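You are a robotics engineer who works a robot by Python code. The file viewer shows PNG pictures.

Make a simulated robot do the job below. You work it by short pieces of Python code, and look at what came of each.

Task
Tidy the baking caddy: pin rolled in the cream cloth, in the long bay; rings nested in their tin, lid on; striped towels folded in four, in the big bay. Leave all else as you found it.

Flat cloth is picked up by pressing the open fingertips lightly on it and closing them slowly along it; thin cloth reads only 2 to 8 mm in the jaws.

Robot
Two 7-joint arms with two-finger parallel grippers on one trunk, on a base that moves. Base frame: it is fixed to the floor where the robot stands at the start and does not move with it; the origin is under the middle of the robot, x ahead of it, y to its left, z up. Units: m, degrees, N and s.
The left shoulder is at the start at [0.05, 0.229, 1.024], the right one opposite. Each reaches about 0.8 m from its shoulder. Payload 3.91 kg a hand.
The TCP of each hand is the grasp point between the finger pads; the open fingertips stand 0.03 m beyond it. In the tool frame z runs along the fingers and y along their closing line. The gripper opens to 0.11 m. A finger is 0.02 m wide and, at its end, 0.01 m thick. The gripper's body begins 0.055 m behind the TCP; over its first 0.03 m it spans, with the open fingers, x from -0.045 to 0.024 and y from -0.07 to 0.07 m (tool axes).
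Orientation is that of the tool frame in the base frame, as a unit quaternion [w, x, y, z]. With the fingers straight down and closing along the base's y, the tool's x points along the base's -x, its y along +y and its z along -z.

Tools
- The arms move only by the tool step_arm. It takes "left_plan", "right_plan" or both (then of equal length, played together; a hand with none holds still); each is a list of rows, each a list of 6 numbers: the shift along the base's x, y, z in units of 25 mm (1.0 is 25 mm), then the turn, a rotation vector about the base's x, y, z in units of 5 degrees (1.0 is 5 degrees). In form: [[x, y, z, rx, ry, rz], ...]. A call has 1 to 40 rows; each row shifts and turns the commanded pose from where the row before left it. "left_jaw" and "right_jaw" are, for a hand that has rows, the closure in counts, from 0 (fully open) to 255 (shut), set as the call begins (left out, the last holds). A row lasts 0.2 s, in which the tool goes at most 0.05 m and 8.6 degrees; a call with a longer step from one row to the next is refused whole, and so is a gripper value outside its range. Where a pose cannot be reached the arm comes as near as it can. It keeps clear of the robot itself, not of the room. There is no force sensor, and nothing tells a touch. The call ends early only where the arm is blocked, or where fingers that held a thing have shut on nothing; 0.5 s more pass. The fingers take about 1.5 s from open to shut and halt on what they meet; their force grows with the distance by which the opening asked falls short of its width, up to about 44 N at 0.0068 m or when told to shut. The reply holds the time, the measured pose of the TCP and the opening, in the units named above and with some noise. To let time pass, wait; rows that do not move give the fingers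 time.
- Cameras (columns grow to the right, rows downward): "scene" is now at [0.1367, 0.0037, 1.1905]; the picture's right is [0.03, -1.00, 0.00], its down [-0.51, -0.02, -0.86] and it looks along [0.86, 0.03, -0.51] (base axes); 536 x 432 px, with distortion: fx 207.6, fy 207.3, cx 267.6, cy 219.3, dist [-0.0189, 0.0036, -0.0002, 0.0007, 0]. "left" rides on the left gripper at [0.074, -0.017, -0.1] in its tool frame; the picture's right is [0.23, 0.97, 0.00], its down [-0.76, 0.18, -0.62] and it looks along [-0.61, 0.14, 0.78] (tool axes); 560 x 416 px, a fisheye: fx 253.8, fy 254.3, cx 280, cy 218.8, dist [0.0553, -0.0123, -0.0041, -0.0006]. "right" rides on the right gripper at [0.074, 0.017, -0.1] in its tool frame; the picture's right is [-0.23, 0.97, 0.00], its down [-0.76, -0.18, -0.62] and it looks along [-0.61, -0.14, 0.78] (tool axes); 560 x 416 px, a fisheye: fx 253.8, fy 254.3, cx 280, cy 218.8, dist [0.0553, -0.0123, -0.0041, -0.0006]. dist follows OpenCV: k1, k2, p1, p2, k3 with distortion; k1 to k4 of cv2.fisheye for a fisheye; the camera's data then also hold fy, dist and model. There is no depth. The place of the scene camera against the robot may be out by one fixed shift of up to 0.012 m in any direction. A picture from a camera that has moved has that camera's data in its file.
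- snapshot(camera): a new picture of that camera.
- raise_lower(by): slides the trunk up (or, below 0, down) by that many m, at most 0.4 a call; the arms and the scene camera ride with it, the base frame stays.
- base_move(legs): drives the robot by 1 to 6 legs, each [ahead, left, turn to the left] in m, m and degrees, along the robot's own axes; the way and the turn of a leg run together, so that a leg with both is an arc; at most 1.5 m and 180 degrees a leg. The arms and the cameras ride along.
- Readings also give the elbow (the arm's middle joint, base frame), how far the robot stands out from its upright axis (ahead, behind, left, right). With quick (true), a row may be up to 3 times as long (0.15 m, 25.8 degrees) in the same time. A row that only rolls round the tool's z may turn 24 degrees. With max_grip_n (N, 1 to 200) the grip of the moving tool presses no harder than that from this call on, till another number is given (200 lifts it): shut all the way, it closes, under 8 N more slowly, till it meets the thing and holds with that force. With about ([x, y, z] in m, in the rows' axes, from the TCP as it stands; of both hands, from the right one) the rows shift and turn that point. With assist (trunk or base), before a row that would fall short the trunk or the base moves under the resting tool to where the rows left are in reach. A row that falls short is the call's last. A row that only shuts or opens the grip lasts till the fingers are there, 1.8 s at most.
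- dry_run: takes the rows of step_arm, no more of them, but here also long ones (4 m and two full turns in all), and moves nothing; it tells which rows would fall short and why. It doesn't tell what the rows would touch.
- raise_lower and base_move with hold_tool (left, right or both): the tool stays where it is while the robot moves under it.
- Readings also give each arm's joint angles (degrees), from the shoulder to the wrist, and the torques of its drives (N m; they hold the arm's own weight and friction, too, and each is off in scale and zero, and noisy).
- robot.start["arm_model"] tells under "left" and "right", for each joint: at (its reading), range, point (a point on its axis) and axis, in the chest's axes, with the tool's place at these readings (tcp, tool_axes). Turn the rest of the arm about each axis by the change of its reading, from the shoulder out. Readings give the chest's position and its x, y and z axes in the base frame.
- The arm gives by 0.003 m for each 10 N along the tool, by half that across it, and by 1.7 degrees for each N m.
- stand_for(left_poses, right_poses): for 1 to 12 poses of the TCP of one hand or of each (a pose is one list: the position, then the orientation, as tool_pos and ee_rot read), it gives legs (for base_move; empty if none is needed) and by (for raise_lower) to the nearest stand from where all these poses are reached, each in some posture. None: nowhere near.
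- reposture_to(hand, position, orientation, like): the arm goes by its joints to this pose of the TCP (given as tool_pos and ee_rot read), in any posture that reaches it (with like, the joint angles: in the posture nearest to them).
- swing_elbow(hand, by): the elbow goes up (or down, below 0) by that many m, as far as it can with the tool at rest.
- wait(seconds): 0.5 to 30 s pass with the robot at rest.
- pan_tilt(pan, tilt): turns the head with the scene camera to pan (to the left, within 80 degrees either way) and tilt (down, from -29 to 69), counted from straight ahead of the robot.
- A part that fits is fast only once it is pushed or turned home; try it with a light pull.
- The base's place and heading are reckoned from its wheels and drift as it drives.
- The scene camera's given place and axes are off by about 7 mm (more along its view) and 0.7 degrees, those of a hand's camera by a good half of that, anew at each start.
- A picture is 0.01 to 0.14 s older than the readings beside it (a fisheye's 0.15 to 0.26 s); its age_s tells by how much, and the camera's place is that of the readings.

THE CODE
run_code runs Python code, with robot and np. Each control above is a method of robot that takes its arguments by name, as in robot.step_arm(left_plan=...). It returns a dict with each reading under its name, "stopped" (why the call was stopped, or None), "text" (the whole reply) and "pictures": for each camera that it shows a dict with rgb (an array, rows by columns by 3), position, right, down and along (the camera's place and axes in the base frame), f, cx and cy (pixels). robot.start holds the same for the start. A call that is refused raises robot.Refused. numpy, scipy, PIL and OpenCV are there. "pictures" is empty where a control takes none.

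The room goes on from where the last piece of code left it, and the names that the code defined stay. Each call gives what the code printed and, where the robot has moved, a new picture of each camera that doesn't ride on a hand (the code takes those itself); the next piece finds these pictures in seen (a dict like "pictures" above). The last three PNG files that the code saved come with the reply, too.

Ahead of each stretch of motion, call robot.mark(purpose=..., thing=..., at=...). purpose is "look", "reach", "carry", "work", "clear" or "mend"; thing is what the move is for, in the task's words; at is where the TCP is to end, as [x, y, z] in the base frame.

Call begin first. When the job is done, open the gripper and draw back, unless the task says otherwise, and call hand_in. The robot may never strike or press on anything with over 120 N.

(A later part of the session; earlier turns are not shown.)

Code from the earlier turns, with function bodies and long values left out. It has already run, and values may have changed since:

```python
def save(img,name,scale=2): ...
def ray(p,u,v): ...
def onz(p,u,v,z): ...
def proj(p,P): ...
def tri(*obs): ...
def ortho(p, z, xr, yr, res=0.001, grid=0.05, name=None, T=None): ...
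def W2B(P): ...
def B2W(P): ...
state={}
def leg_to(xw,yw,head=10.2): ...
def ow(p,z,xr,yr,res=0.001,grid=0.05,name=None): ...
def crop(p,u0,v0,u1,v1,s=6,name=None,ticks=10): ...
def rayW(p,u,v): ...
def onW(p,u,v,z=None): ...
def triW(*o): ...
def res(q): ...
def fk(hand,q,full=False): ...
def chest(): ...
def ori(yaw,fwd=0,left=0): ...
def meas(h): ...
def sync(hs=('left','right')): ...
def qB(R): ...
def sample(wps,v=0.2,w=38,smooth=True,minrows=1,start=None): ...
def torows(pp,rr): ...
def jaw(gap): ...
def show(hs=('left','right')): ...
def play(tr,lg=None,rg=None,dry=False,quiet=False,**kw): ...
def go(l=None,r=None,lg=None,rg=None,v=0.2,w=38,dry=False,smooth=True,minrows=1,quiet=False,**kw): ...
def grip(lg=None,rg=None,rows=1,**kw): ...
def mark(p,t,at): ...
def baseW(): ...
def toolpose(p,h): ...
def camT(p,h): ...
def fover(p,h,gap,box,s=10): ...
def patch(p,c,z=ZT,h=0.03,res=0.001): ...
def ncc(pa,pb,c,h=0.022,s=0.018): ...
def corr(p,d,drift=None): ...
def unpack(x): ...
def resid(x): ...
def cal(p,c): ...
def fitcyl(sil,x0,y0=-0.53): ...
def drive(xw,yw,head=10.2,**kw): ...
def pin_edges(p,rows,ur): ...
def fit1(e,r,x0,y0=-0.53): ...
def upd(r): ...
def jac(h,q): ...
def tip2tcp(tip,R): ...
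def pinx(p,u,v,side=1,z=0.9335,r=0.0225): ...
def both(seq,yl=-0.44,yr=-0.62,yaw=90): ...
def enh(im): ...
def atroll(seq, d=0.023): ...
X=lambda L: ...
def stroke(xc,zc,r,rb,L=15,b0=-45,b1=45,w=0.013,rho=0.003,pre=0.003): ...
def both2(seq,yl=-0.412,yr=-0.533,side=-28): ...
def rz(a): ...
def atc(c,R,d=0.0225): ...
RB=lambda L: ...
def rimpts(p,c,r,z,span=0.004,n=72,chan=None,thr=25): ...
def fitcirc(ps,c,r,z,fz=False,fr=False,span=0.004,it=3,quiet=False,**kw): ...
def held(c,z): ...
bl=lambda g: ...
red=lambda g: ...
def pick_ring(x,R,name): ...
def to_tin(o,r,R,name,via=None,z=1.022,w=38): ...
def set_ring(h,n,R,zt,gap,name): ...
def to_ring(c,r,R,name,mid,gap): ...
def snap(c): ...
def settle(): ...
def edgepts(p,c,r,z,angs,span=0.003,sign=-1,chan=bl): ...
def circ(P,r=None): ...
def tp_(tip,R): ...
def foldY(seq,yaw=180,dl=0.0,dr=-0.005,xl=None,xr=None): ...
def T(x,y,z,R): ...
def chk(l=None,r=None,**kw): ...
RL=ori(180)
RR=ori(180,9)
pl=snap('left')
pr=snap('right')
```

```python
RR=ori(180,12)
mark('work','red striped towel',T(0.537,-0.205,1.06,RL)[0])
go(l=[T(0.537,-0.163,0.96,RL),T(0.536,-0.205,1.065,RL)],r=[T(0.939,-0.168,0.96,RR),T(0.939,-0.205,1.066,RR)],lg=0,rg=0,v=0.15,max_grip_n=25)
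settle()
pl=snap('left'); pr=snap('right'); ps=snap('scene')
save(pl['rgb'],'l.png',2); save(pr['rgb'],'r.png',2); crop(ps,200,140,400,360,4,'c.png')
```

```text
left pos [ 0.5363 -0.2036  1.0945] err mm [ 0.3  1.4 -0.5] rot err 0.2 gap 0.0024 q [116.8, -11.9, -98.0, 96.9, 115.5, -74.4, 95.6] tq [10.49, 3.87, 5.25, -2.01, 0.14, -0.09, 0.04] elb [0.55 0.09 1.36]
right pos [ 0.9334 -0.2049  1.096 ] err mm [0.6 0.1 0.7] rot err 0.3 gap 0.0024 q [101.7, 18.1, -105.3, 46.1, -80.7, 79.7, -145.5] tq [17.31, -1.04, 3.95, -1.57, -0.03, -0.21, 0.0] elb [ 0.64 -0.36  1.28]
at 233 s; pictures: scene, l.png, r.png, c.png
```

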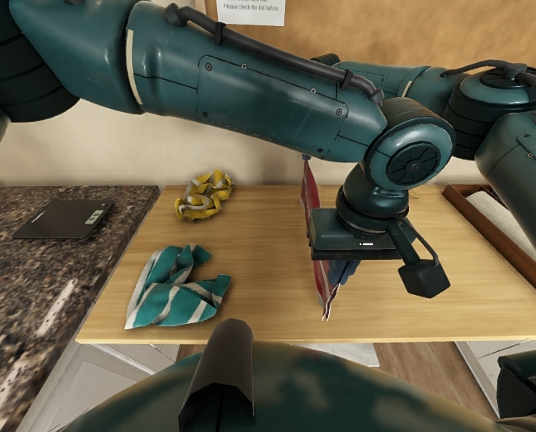

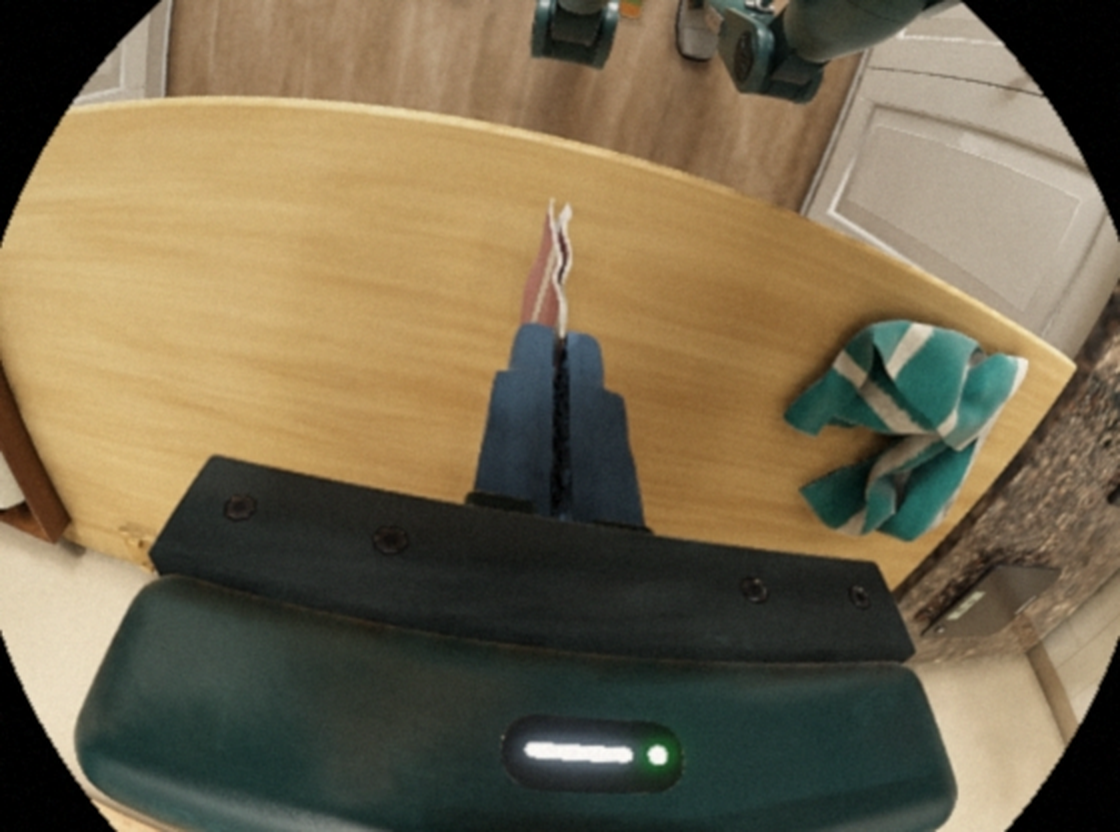

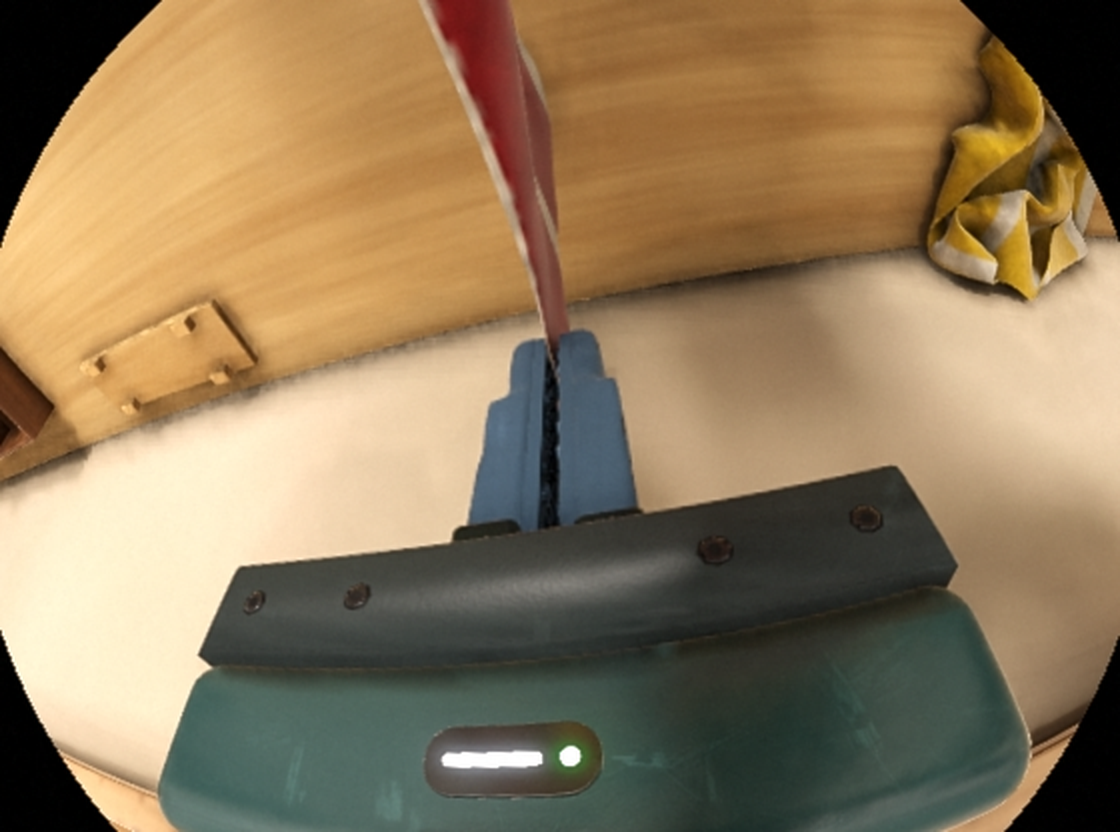

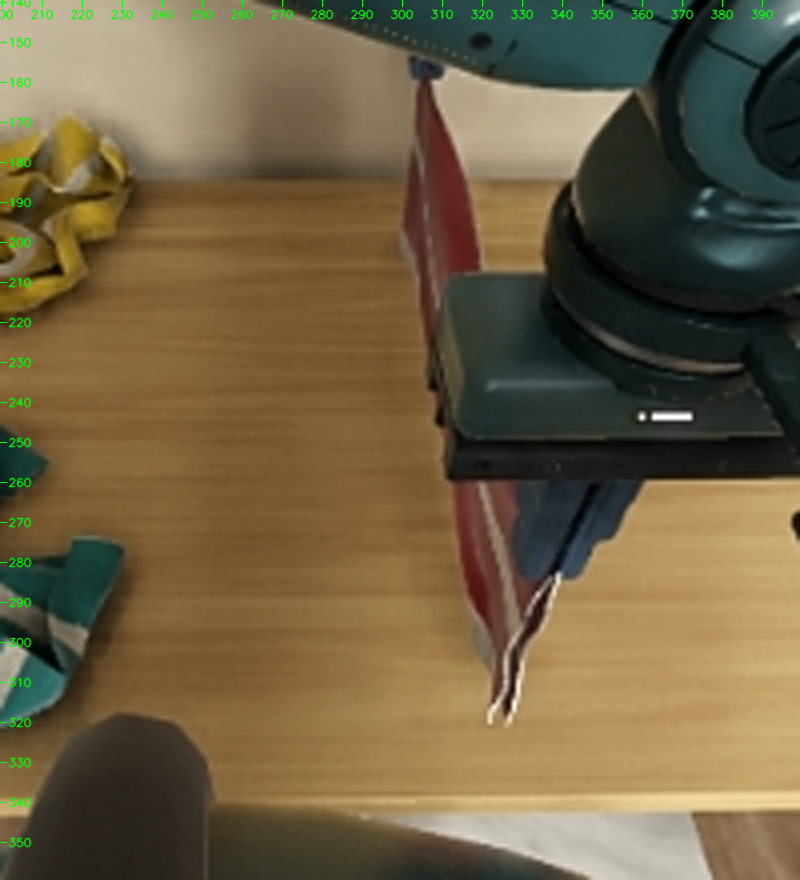

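```python
print(triW((pl,276,100),(ps,326.5,320.5)), triW((pl,284,102),(ps,322,320.5)))
print(triW((pr,262,20),(ps,300,200)))
def layY(y0,L,sgn,xl,xr,RL,RR,lean=0,drag=0.01,zend=0.917):
    pts=[(0.008,L+0.008),(0.028,L-0.005),(0.055,L-0.022),(0.09,L-0.056),(L-0.01+drag,0.032),(L+0.004+drag,zend-0.911)]
    l=[];r=[]
    for i,(dy,z) in enumerate(pts):
        a=lean*min(1,i/4.)
        Rl=ori(180,RL,-sgn*a); Rr=ori(180,RR,-sgn*a)
        l.append(T(xl,y0+sgn*dy,0.911+z,Rl)); r.append(T(xr,y0+sgn*dy,0.912+z,Rr))
    return l,r
print(ori(180,0,20).apply([0,0,1]))
for fl in (12,16,20):
  for lean in (0,15,25):
    l,r=layY(-0.205,0.12,1,0.532,0.935,0,fl,lean)
    print(fl,lean,chk(l,r))
```

```text
(array([ 0.5182, -0.2084,  0.9456]), [0.0024, 0.0024]) (array([ 0.5187, -0.2002,  0.9438]), [0.0025, 0.0025])
(array([ 0.8621, -0.1954,  0.9623]), [0.001, 0.001])
[ 0.          0.34202014 -0.93969262]
8 rows; right hand would fall short: row 7, 8 (row 7: the arm is stretched; short by 0.006 m and 0.0 degrees; no clear posture reaches the last pose from here; it does with the base 0.1 m ahead and 0.0 to the left; it does with the tool turned by [24.0, -17.0, 4.0] degrees about the base axes; with assist the robot looks for a place from which the rows are in reach)
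12 0 right hand would fall short: row 7, 8 (row 7: the arm is stretched; short by 0.006 m and 0.0 degrees; no clear posture reaches the last pose from here; it does with the base 0.1 m ahead and 0.0 to the left; it does with the tool turned by [24.0, -17.0, 4.0] degrees about the base axes; with assist the robot looks for a place from which the rows are in reach)
8 rows; right hand would fall short: row 5, 6, 7, 8 (row 5: the arm is stretched; short by 0.003 m and 0.0 degrees; no clear posture reaches the last pose from here; it does with the base 0.071 m ahead and 0.071 to the left; it does with the tool turned by [23.0, -17.0, 10.0] degrees about the base axes; with assist the robot looks for a place from which the rows are in reach)
12 15 right hand would fall short: row 5, 6, 7, 8 (row 5: the arm is stretched; short by 0.003 m and 0.0 degrees; no clear posture reaches the last pose from here; it does with the base 0.071 m ahead and 0.071 to the left; it does with the tool turned by [23.0, -17.0, 10.0] degrees about the base axes; with assist the robot looks for a place from which the rows are in reach)
8 rows; right hand would fall short: row 5, 6, 7, 8 (row 5: the arm is stretched; short by 0.025 m and 3.0 degrees; no clear posture reaches the last pose from here; it does with the base 0.071 m ahead and 0.071 to the left and the trunk moved by -0.15; with assist the robot looks for a place from which the rows are in reach)
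12 25 right hand would fall short: row 5, 6, 7, 8 (row 5: the arm is stretched; short by 0.025 m and 3.0 degrees; no clear posture reaches the last pose from here; it does with the base 0.071 m ahead and 0.071 to the left and the trunk moved by -0.15; with assist the robot looks for a place from which the rows are in reach)
8 rows; every row is in reach
16 0 OK
8 rows; right hand would fall short: row 6, 7, 8 (row 6: the arm is stretched; short by 0.012 m and 1.0 degrees; no clear posture reaches the last pose from here; it does with the base 0.1 m ahead and 0.0 to the left; it does with the tool turned by [22.0, -17.0, 11.0] degrees about the base axes; with assist the robot looks for a place from which the rows are in reach)
16 15 right hand would fall short: row 6, 7, 8 (row 6: the arm is stretched; short by 0.012 m and 1.0 degrees; no clear posture reaches the last pose from here; it does with the base 0.1 m ahead and 0.0 to the left; it does with the tool turned by [22.0, -17.0, 11.0] degrees about the base axes; with assist the robot looks for a place from which the rows are in reach)
8 rows; right hand would fall short: row 5, 6, 7, 8 (row 5: the arm is stretched; short by 0.003 m and 0.0 degrees; no clear posture reaches the last pose from here; it does with the base 0.071 m ahead and 0.071 to the left and the trunk moved by -0.15; with assist the robot looks for a place from which the rows are in reach)
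16 25 right hand would fall short: row 5, 6, 7, 8 (row 5: the arm is stretched; short by 0.003 m and 0.0 degrees; no clear posture reaches the last pose from here; it does with the base 0.071 m ahead and 0.071 to the left and the trunk moved by -0.15; with assist the robot looks for a place from which the rows are in reach)
8 rows; every row is in reach
20 0 OK
8 rows; right hand would fall short: row 7, 8 (row 7: the arm is stretched; short by 0.012 m and 0.0 degrees; no clear posture reaches the last pose from here; it does with the base 0.1 m ahead and 0.0 to the left; it does with the tool turned by [21.0, -17.0, 12.0] degrees about the base axes; with assist the robot looks for a place from which the rows are in reach)
20 15 right hand would fall short: row 7, 8 (row 7: the arm is stretched; short by 0.012 m and 0.0 degrees; no clear posture reaches the last pose from here; it does with the base 0.1 m ahead and 0.0 to the left; it does with the tool turned by [21.0, -17.0, 12.0] degrees about the base axes; with assist the robot looks for a place from which the rows are in reach)
8 rows; right hand would fall short: row 6, 7, 8 (row 6: the arm is stretched; short by 0.02 m and 3.0 degrees; no clear posture reaches the last pose from here; it does with the base 0.071 m ahead and 0.071 to the left; with assist the robot looks for a place from which the rows are in reach)
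20 25 right hand would fall short: row 6, 7, 8 (row 6: the arm is stretched; short by 0.02 m and 3.0 degrees; no clear posture reaches the last pose from here; it does with the base 0.071 m ahead and 0.071 to the left; with assist the robot looks for a place from which the rows are in reach)
at 233 s; pictures: scene
```

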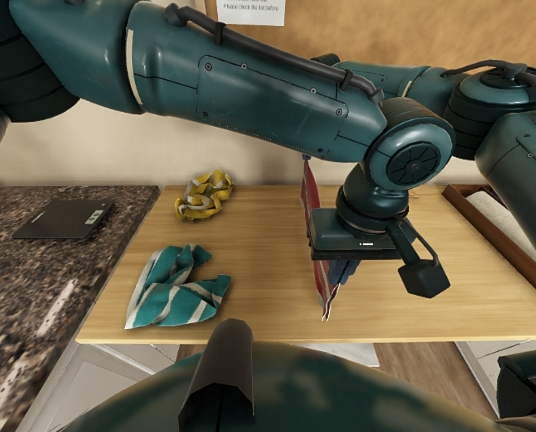

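```python
l,_=layY(-0.205,0.12,1,0.533,0.936,0,17,20,zend=0.920)
_,r=layY(-0.205,0.12,1,0.533,0.936,0,17,0,zend=0.918)
print(chk(l,r))
mark('work','red striped towel',l[-1][0])
go(l=l,r=r,v=0.09)
settle()
pl=snap('left'); pr=snap('right'); ps=snap('scene')
save(pl['rgb'],'l.png',2); save(pr['rgb'],'r.png',2); crop(ps,200,140,400,360,4,'c.png')
```

```text
8 rows; every row is in reach
OK
left pos [ 0.5337 -0.0595  0.9479] err mm [ 0.7  1.3 -0.3] rot err 0.3 gap 0.0024 q [101.4, 20.9, -121.8, 127.0, 77.6, -42.0, 100.3] tq [11.6, -0.41, 4.33, 1.26, 0.19, 0.23, 0.09] elb [0.55 0.27 1.27]
right pos [ 0.9267 -0.0704  0.9473] err mm [-0.6  0.6 -0.4] rot err 0.3 gap 0.0024 q [85.7, -3.5, -110.3, 29.0, -86.2, 63.6, -137.1] tq [17.36, -0.9, 2.17, -2.36, -0.17, -0.4, -0.01] elb [ 0.63 -0.24  1.19]
at 237 s; pictures: scene, l.png, r.png, c.png
```

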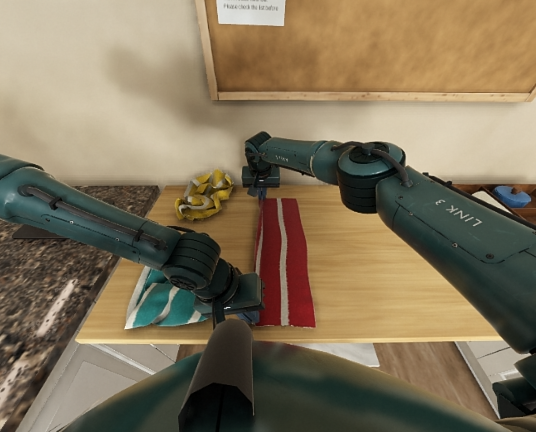

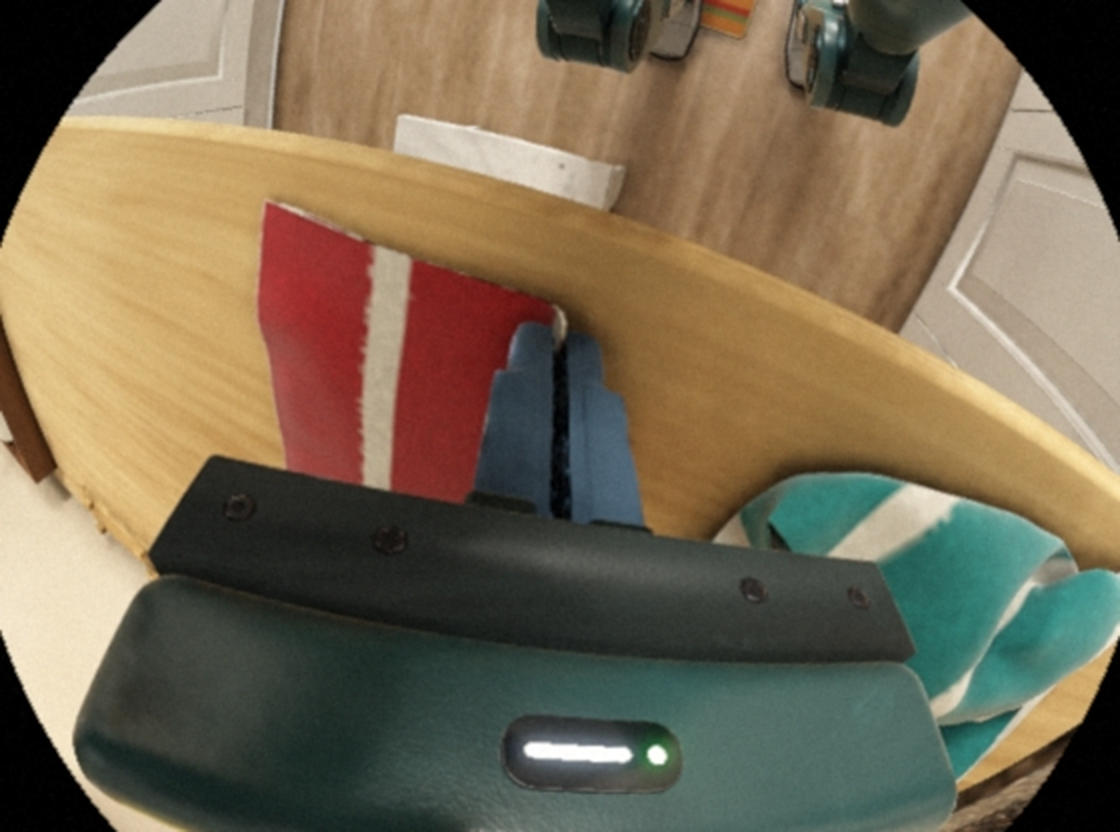

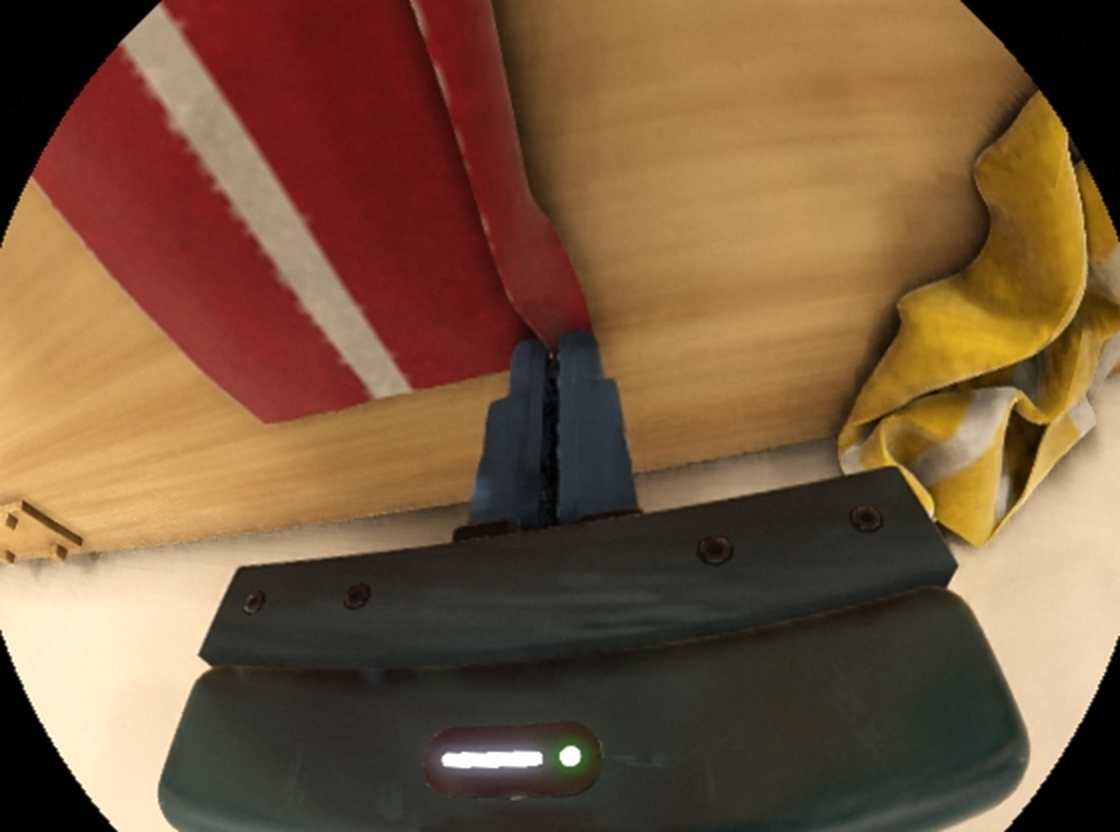

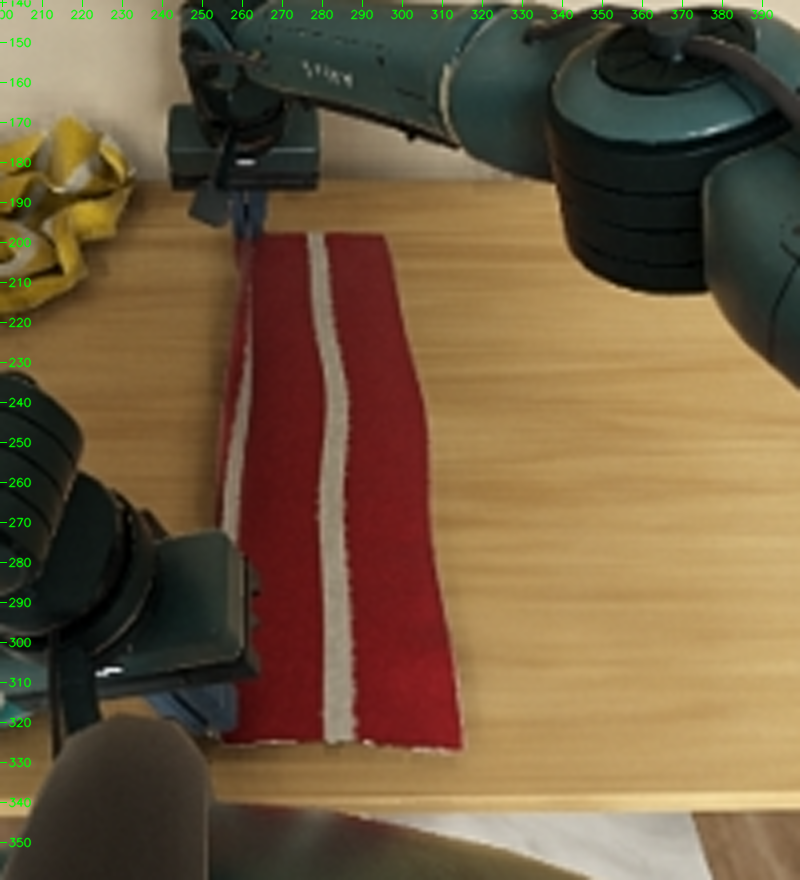

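```python
Rl=ori(180,0,-20); Rr=ori(180,20,0)
l=[T(0.533,-0.055,0.921,Rl)]; r=[T(0.934,-0.048,0.921,Rr)]
print(chk(l,r))
mark('clear','red striped towel',l[-1][0])
grip(lg=0.014,rg=0.014)
RL2=ori(90,0,-12); RR2=ori(90,0,15)
l=[T(0.533,-0.055,0.921,Rl),T(0.55,-0.05,0.96,ori(170,0,-18)),T(0.66,-0.055,0.99,ori(120,0,-14)),T(0.725,-0.06,0.975,RL2)]
r=[T(0.934,-0.048,0.921,Rr),T(0.915,-0.07,0.97,ori(170,18,0)),T(0.81,-0.20,0.99,ori(120,8,12)),T(0.73,-0.21,0.975,RR2)]
print(chk(l,r))
go(l=l[:1],r=r[:1],v=0.06,quiet=True)
mark('reach','red striped towel',l[-1][0])
go(l=l[1:],r=r[1:],lg=0.036,rg=0.036,v=0.16)
settle()
pl=snap('left'); pr=snap('right'); ps=snap('scene')
save(pl['rgb'],'l.png',2); save(pr['rgb'],'r.png',2); ow(pr,0.912,(0.48,1.0),(-0.30,0.05),res=0.0006,grid=0.05,name='a.png')
```

```text
3 rows; every row is in reach
OK
left pos [ 0.5324 -0.0593  0.9483] err mm [-0.6  1.4  0.1] rot err 0.3 gap 0.0134 q [101.5, 20.8, -121.8, 127.2, 77.4, -42.1, 100.6] tq [11.25, 0.36, 4.82, 0.76, 0.08, 0.3, -0.03] elb [0.55 0.27 1.27]
right pos [ 0.9277 -0.0706  0.9482] err mm [0.4 0.4 0.5] rot err 0.2 gap 0.0134 q [85.5, -3.8, -110.2, 28.2, -86.1, 63.7, -137.6] tq [17.78, -1.37, 1.74, -1.49, -0.19, -0.34, 0.06] elb [ 0.63 -0.24  1.19]
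16 rows; every row is in reach
OK
left pos [ 0.7249 -0.0526  1.004 ] err mm [-0.1  1.2 -0.3] rot err 0.2 gap 0.0354 q [98.2, 13.9, -107.4, 84.6, 106.0, -65.1, -31.4] tq [15.77, 0.28, 5.79, -0.41, 0.1, 0.08, 0.09] elb [0.56 0.23 1.26]
right pos [ 0.7298 -0.2173  1.0038] err mm [-0.2  0.5 -0.2] rot err 0.2 gap 0.0354 q [103.0, 49.1, -113.5, 105.2, -77.3, 61.8, -31.7] tq [12.84, -1.27, 5.09, -0.66, 0.14, -0.43, 0.04] elb [ 0.57 -0.51  1.26]
at 243 s; pictures: scene, l.png, r.png, a.png
```

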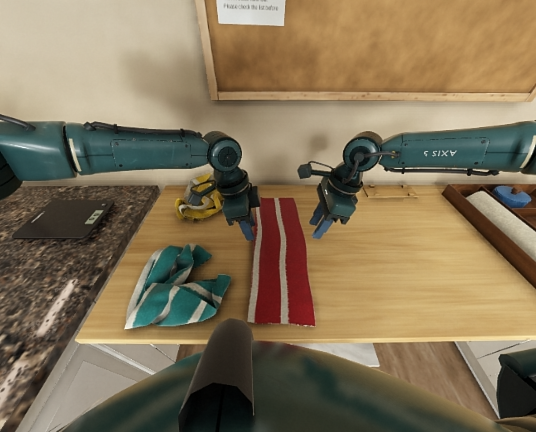

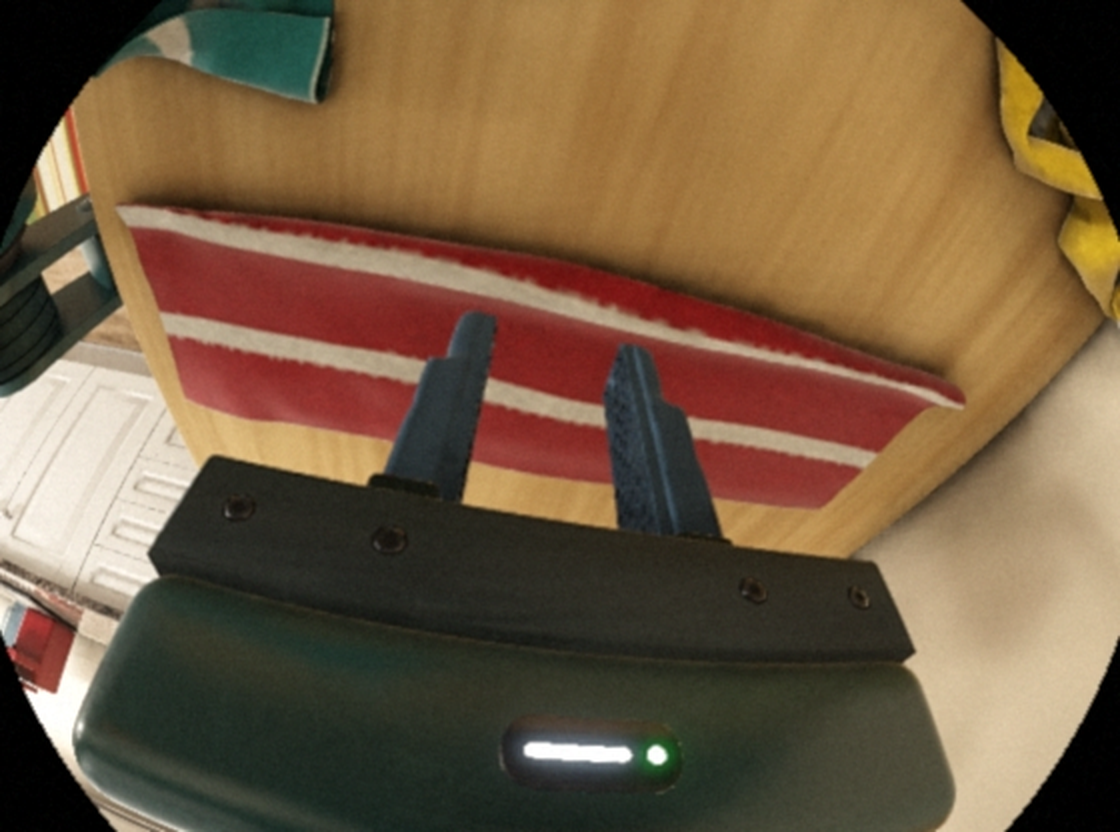

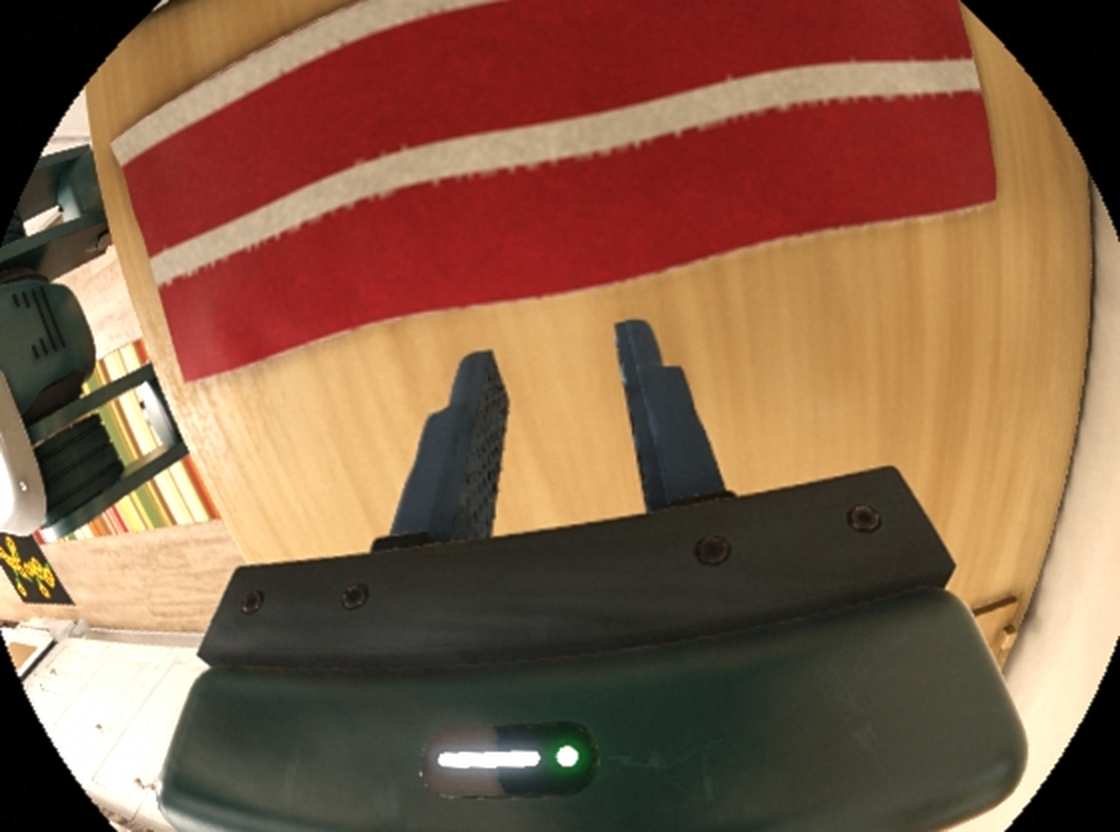

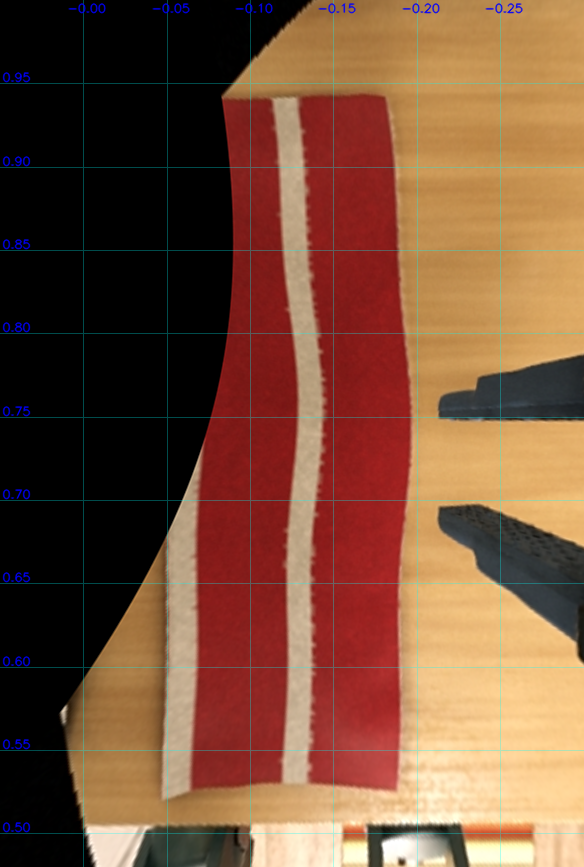

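```python
ow(pl,0.915,(0.48,1.0),(-0.25,0.02),res=0.0006,grid=0.05,name='a.png')
crop(pr,200,110,400,180,6,'b.png')
print(triW((pl,58,103),(pr,55,73)), triW((pl,93,200),(pr,93,190)), triW((pl,410,253),(pr,498,100)))
print(triW((pl,58,103),(ps,248.5,322)),triW((pl,482,202),(ps,256,197)))
crop(ps,230,180,330,340,6,'c.png')
```

```text
(array([ 0.535 , -0.0572,  0.9266]), [0.001, 0.001]) (array([ 0.5329, -0.1866,  0.9208]), [0.0028, 0.0028]) (array([ 0.9337, -0.1813,  0.9198]), [0.0015, 0.0015])
(array([ 0.5275, -0.0588,  0.9217]), [0.0019, 0.0019]) (array([ 0.9248, -0.0572,  0.9332]), [0.0069, 0.0069])
at 243 s; pictures: a.png, b.png, c.png
```

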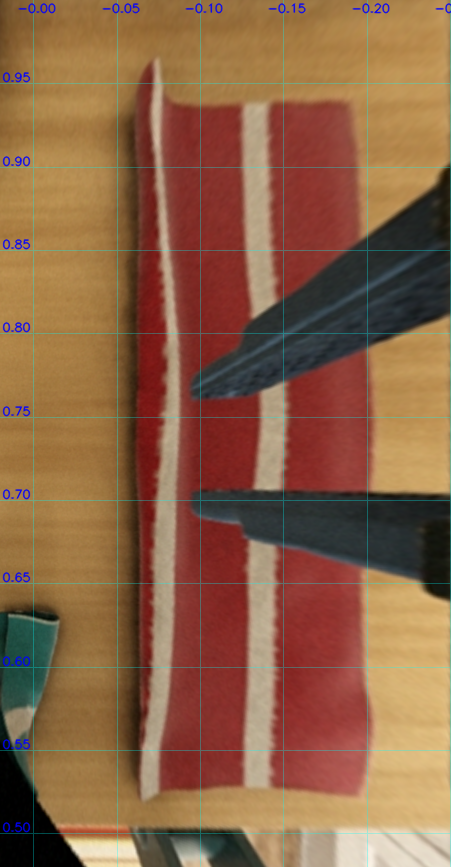

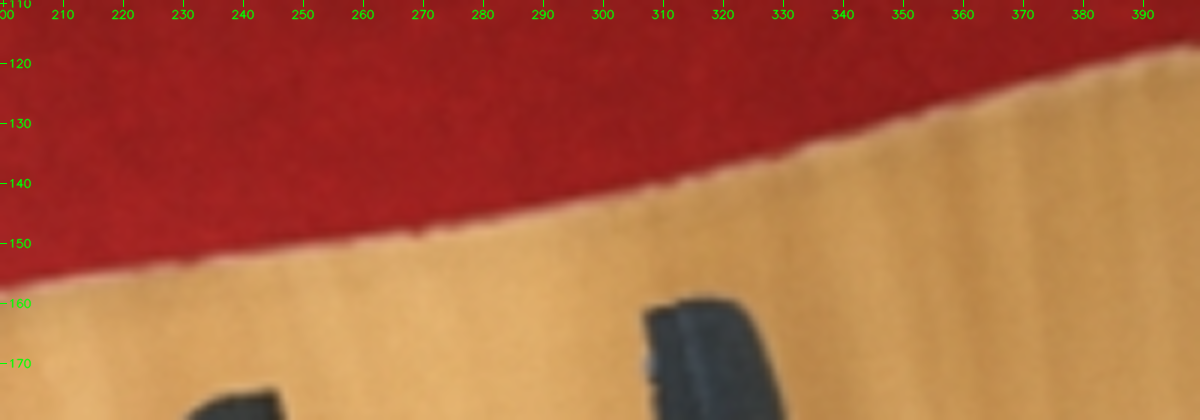

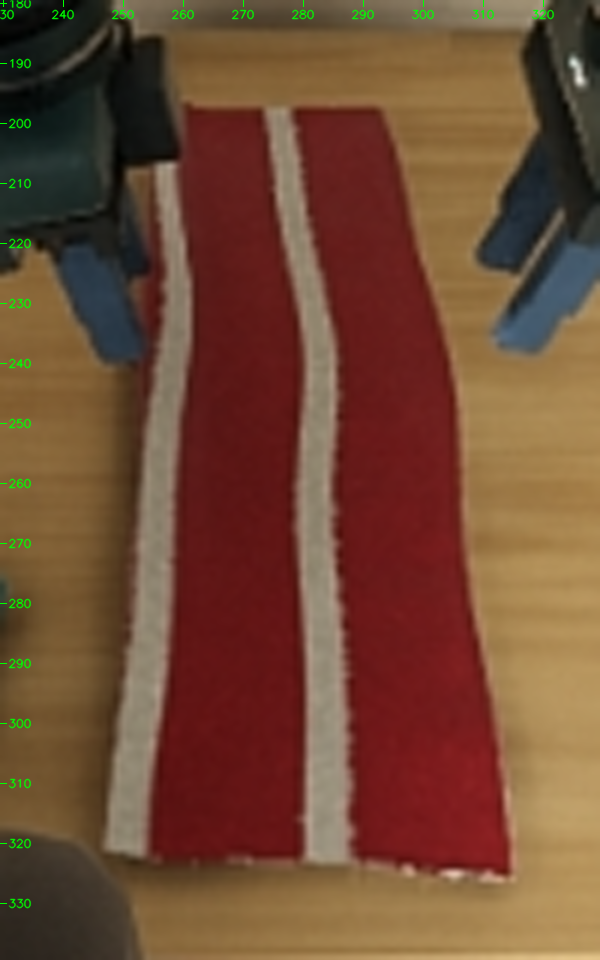

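```python
RL2=ori(90,0,-18); RR2=ori(90,0,20)
l=[T(0.7325,-0.075,0.94,RL2),T(0.7325,-0.077,0.9131,RL2)]
r=[T(0.7355,-0.165,0.94,RR2),T(0.7355,-0.160,0.9134,RR2)]
print(chk(l,r))
mark('reach','red striped towel',l[-1][0])
go(l=l[:1],r=r[:1],lg=0.044,rg=0.044,v=0.1,quiet=True)
go(l=l[1:],r=r[1:],v=0.05)
grip(lg=0,rg=0,max_grip_n=7.5)
pl=snap('left'); pr=snap('right')
save(pl['rgb'],'l.png',2); save(pr['rgb'],'r.png',2)
```

```text
5 rows; every row is in reach
OK
left pos [ 0.7327 -0.0662  0.9447] err mm [0.2 1.5 3.1] rot err 0.2 gap 0.0444 q [89.9, 13.0, -108.4, 79.8, 104.5, -56.6, -36.0] tq [11.47, -0.22, 3.55, -0.35, -0.12, 0.21, -0.07] elb [0.57 0.23 1.22]
right pos [ 0.736  -0.1693  0.9437] err mm [0.5 1.  2.1] rot err 0.2 gap 0.0444 q [93.5, 41.9, -113.4, 99.3, -80.0, 51.2, -31.0] tq [11.6, -0.9, 4.05, -0.01, 0.2, -0.18, 0.03] elb [ 0.6  -0.48  1.23]
left pos [ 0.7329 -0.0669  0.9448] err mm [0.4 0.8 3.2] rot err 0.4 gap 0.0026 q [89.8, 13.0, -108.1, 79.9, 104.1, -56.7, -35.9] tq [12.28, -0.31, 2.9, 0.12, 0.02, -0.47, 0.04] elb [0.57 0.23 1.22]
right pos [ 0.7357 -0.1692  0.9437] err mm [0.2 1.  2.1] rot err 0.4 gap 0.0114 q [93.3, 42.2, -113.2, 99.6, -80.3, 50.8, -30.9] tq [11.65, -0.62, 3.77, -0.46, 0.09, -0.12, 0.05] elb [ 0.6  -0.48  1.23]
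at 249 s; pictures: scene, l.png, r.png
```

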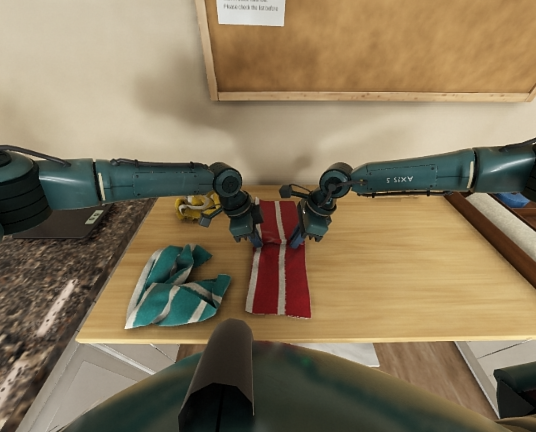

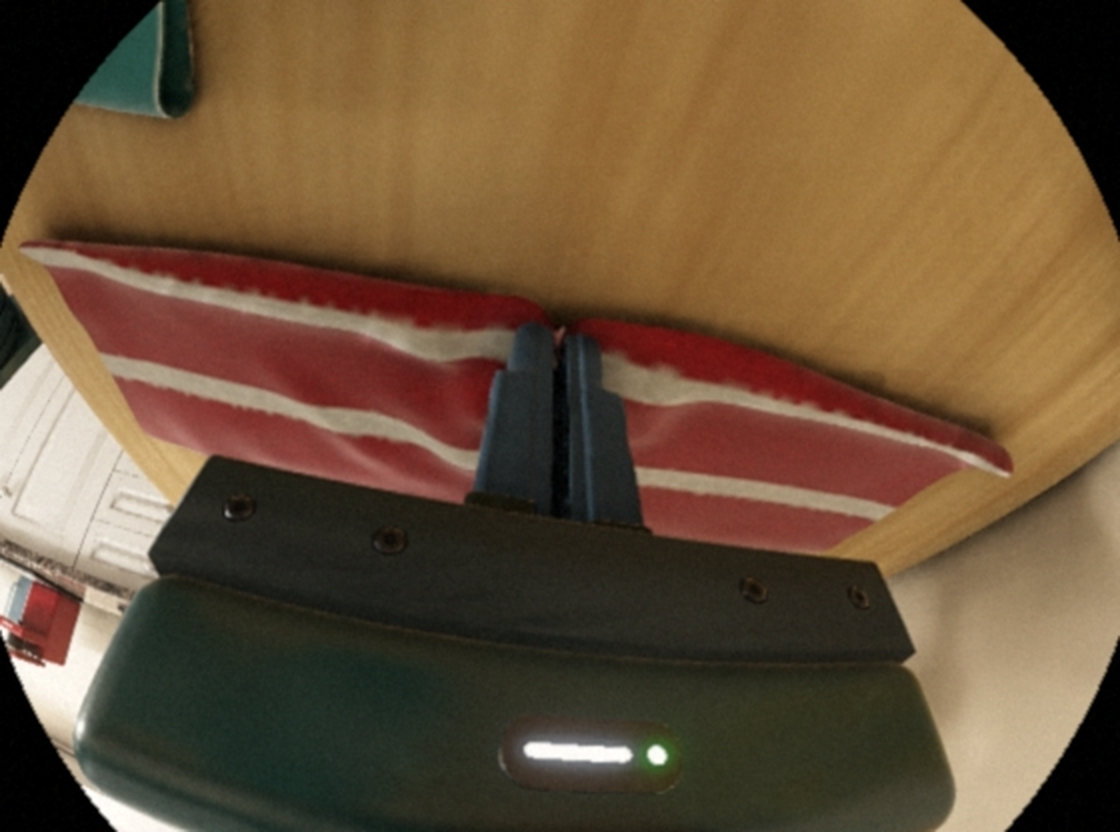

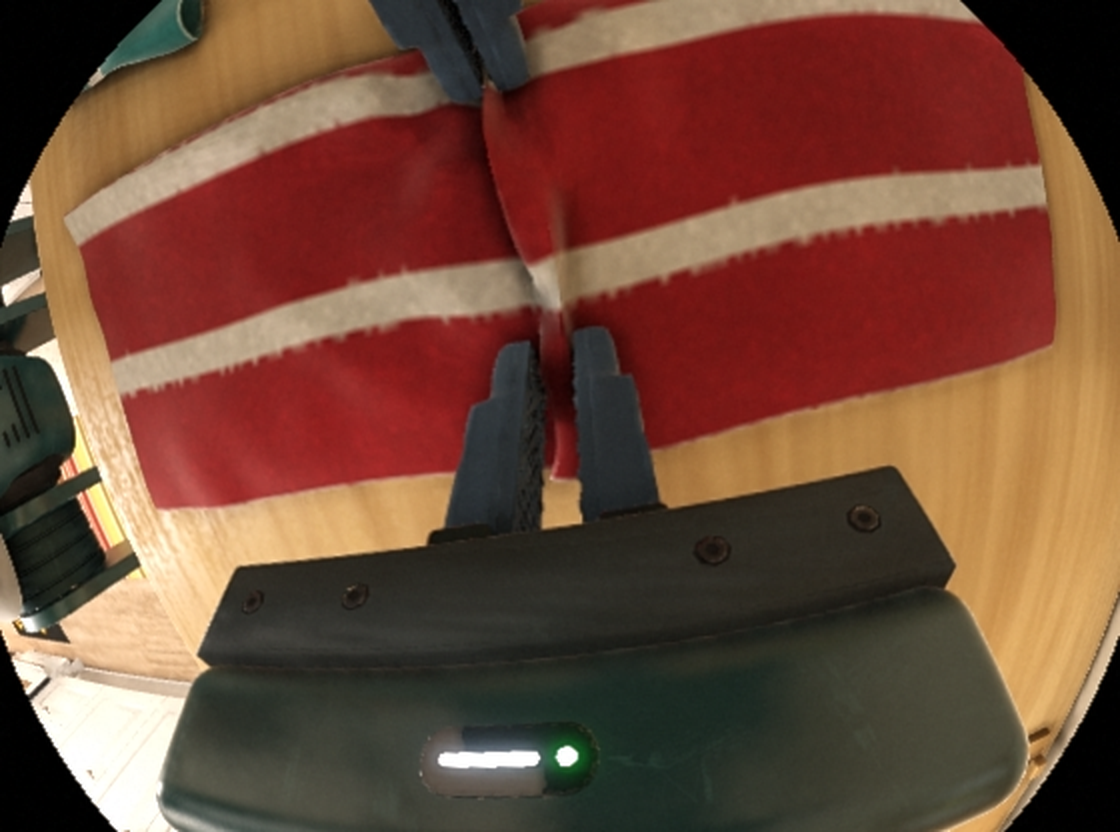

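```python
grip(lg=0,rg=0,max_grip_n=25)
pl=snap('left'); pr=snap('right')
crop(pl,240,130,330,220,9,'a.png'); crop(pr,220,20,330,260,4,'b.png')
ow(pr,0.912,(0.48,1.0),(-0.30,0.0),res=0.0006,grid=0.05,name='c.png')
```

```text
left pos [ 0.733  -0.067   0.9448] err mm [0.5 0.8 3.2] rot err 0.4 gap 0.0022 q [89.7, 13.0, -108.1, 79.8, 104.2, -56.8, -36.0] tq [12.31, -0.12, 2.82, -0.33, -0.15, -0.22, 0.04] elb [0.57 0.23 1.22]
right pos [ 0.7358 -0.1691  0.9437] err mm [0.3 1.2 2.1] rot err 0.2 gap 0.0084 q [93.3, 42.0, -113.2, 99.4, -80.1, 51.2, -30.9] tq [11.45, -0.73, 4.1, -0.03, 0.15, -0.02, 0.03] elb [ 0.6  -0.48  1.23]
at 250 s; pictures: scene, a.png, b.png, c.png
```

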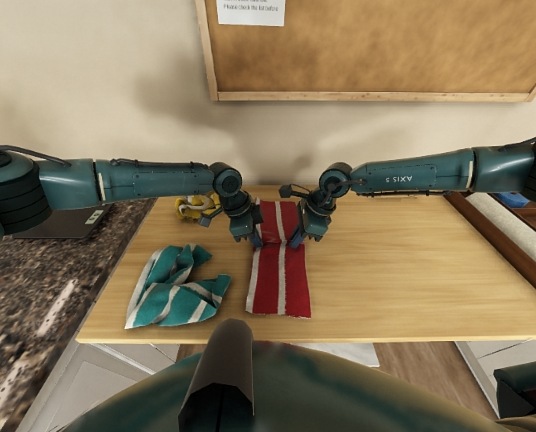

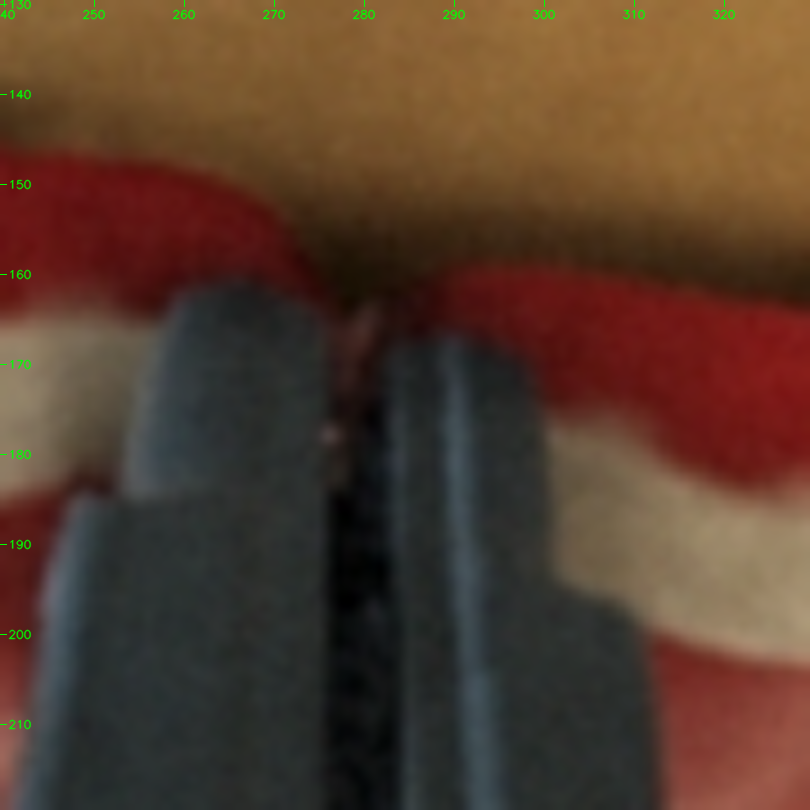

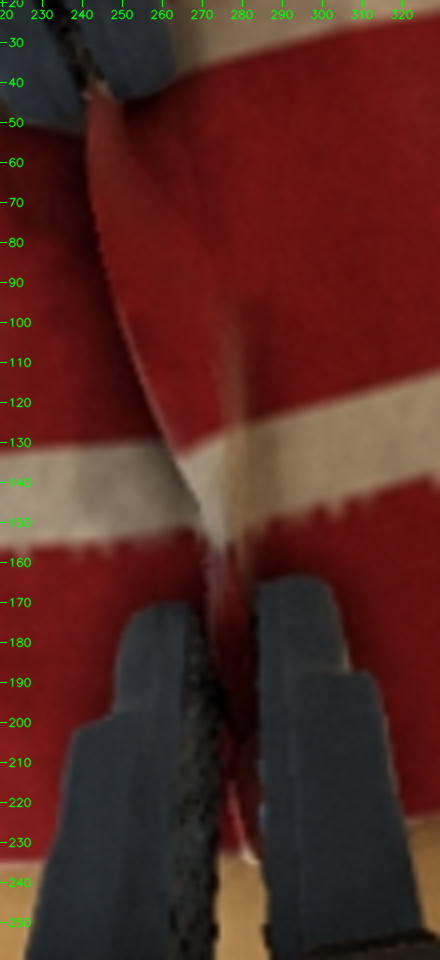

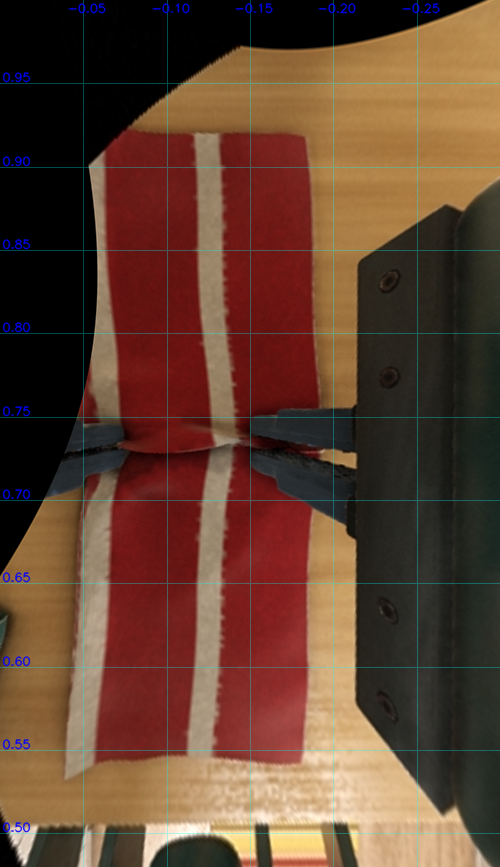

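```python
from scipy.spatial.transform import Rotation as Rot
def pair(c,psi=0,f=0,sep=0.085,vl=18,vr=20,dx=0.0015):
    Q=Rot.from_euler('z',psi,degrees=True); F=Rot.from_euler('y',-f,degrees=True)
    c=np.array(c,float)
    Rl=Q*F*ori(90,0,-vl); Rr=Q*F*ori(90,0,vr)
    a=c+Q.apply([-dx,sep/2,0]); b=c+Q.apply([dx,-sep/2,0])
    return T(*a,Rl),T(*b,Rr)
def pairs(seq,**kw):
    P=[pair(*s_,**kw) for s_ in seq]
    return [p_[0] for p_ in P],[p_[1] for p_ in P]
l,r=pairs([((0.734,-0.1185,0.98),0,0),((0.745,-0.115,1.12),3,8),((0.85,-0.07,1.19),19,28)])
print(chk(l,r))
mark('carry','red striped towel',l[-1][0])
go(l=l,r=r,v=0.15)
settle()
pl=snap('left'); pr=snap('right'); ps=snap('scene')
save(pl['rgb'],'l.png',2); save(pr['rgb'],'r.png',2); crop(ps,180,60,380,280,4,'c.png')
```

```text
11 rows; every row is in reach
OK
left pos [ 0.8188 -0.0243  1.2149] err mm [-0.2  1.6 -0.3] rot err 0.6 gap 0.0022 q [118.8, 15.9, -103.8, 81.0, 96.1, -63.9, -16.5] tq [15.48, 0.89, 5.23, -3.03, -0.35, -0.16, -0.01] elb [0.53 0.24 1.37]
right pos [ 0.8563 -0.1221  1.215 ] err mm [0.2 1.6 0.1] rot err 0.3 gap 0.0028 q [110.8, 32.8, -95.7, 77.6, -71.8, 65.2, -61.3] tq [15.35, 0.25, 5.11, -2.16, -0.25, -0.55, 0.03] elb [ 0.6  -0.43  1.32]
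at 254 s; pictures: scene, l.png, r.png, c.png
```

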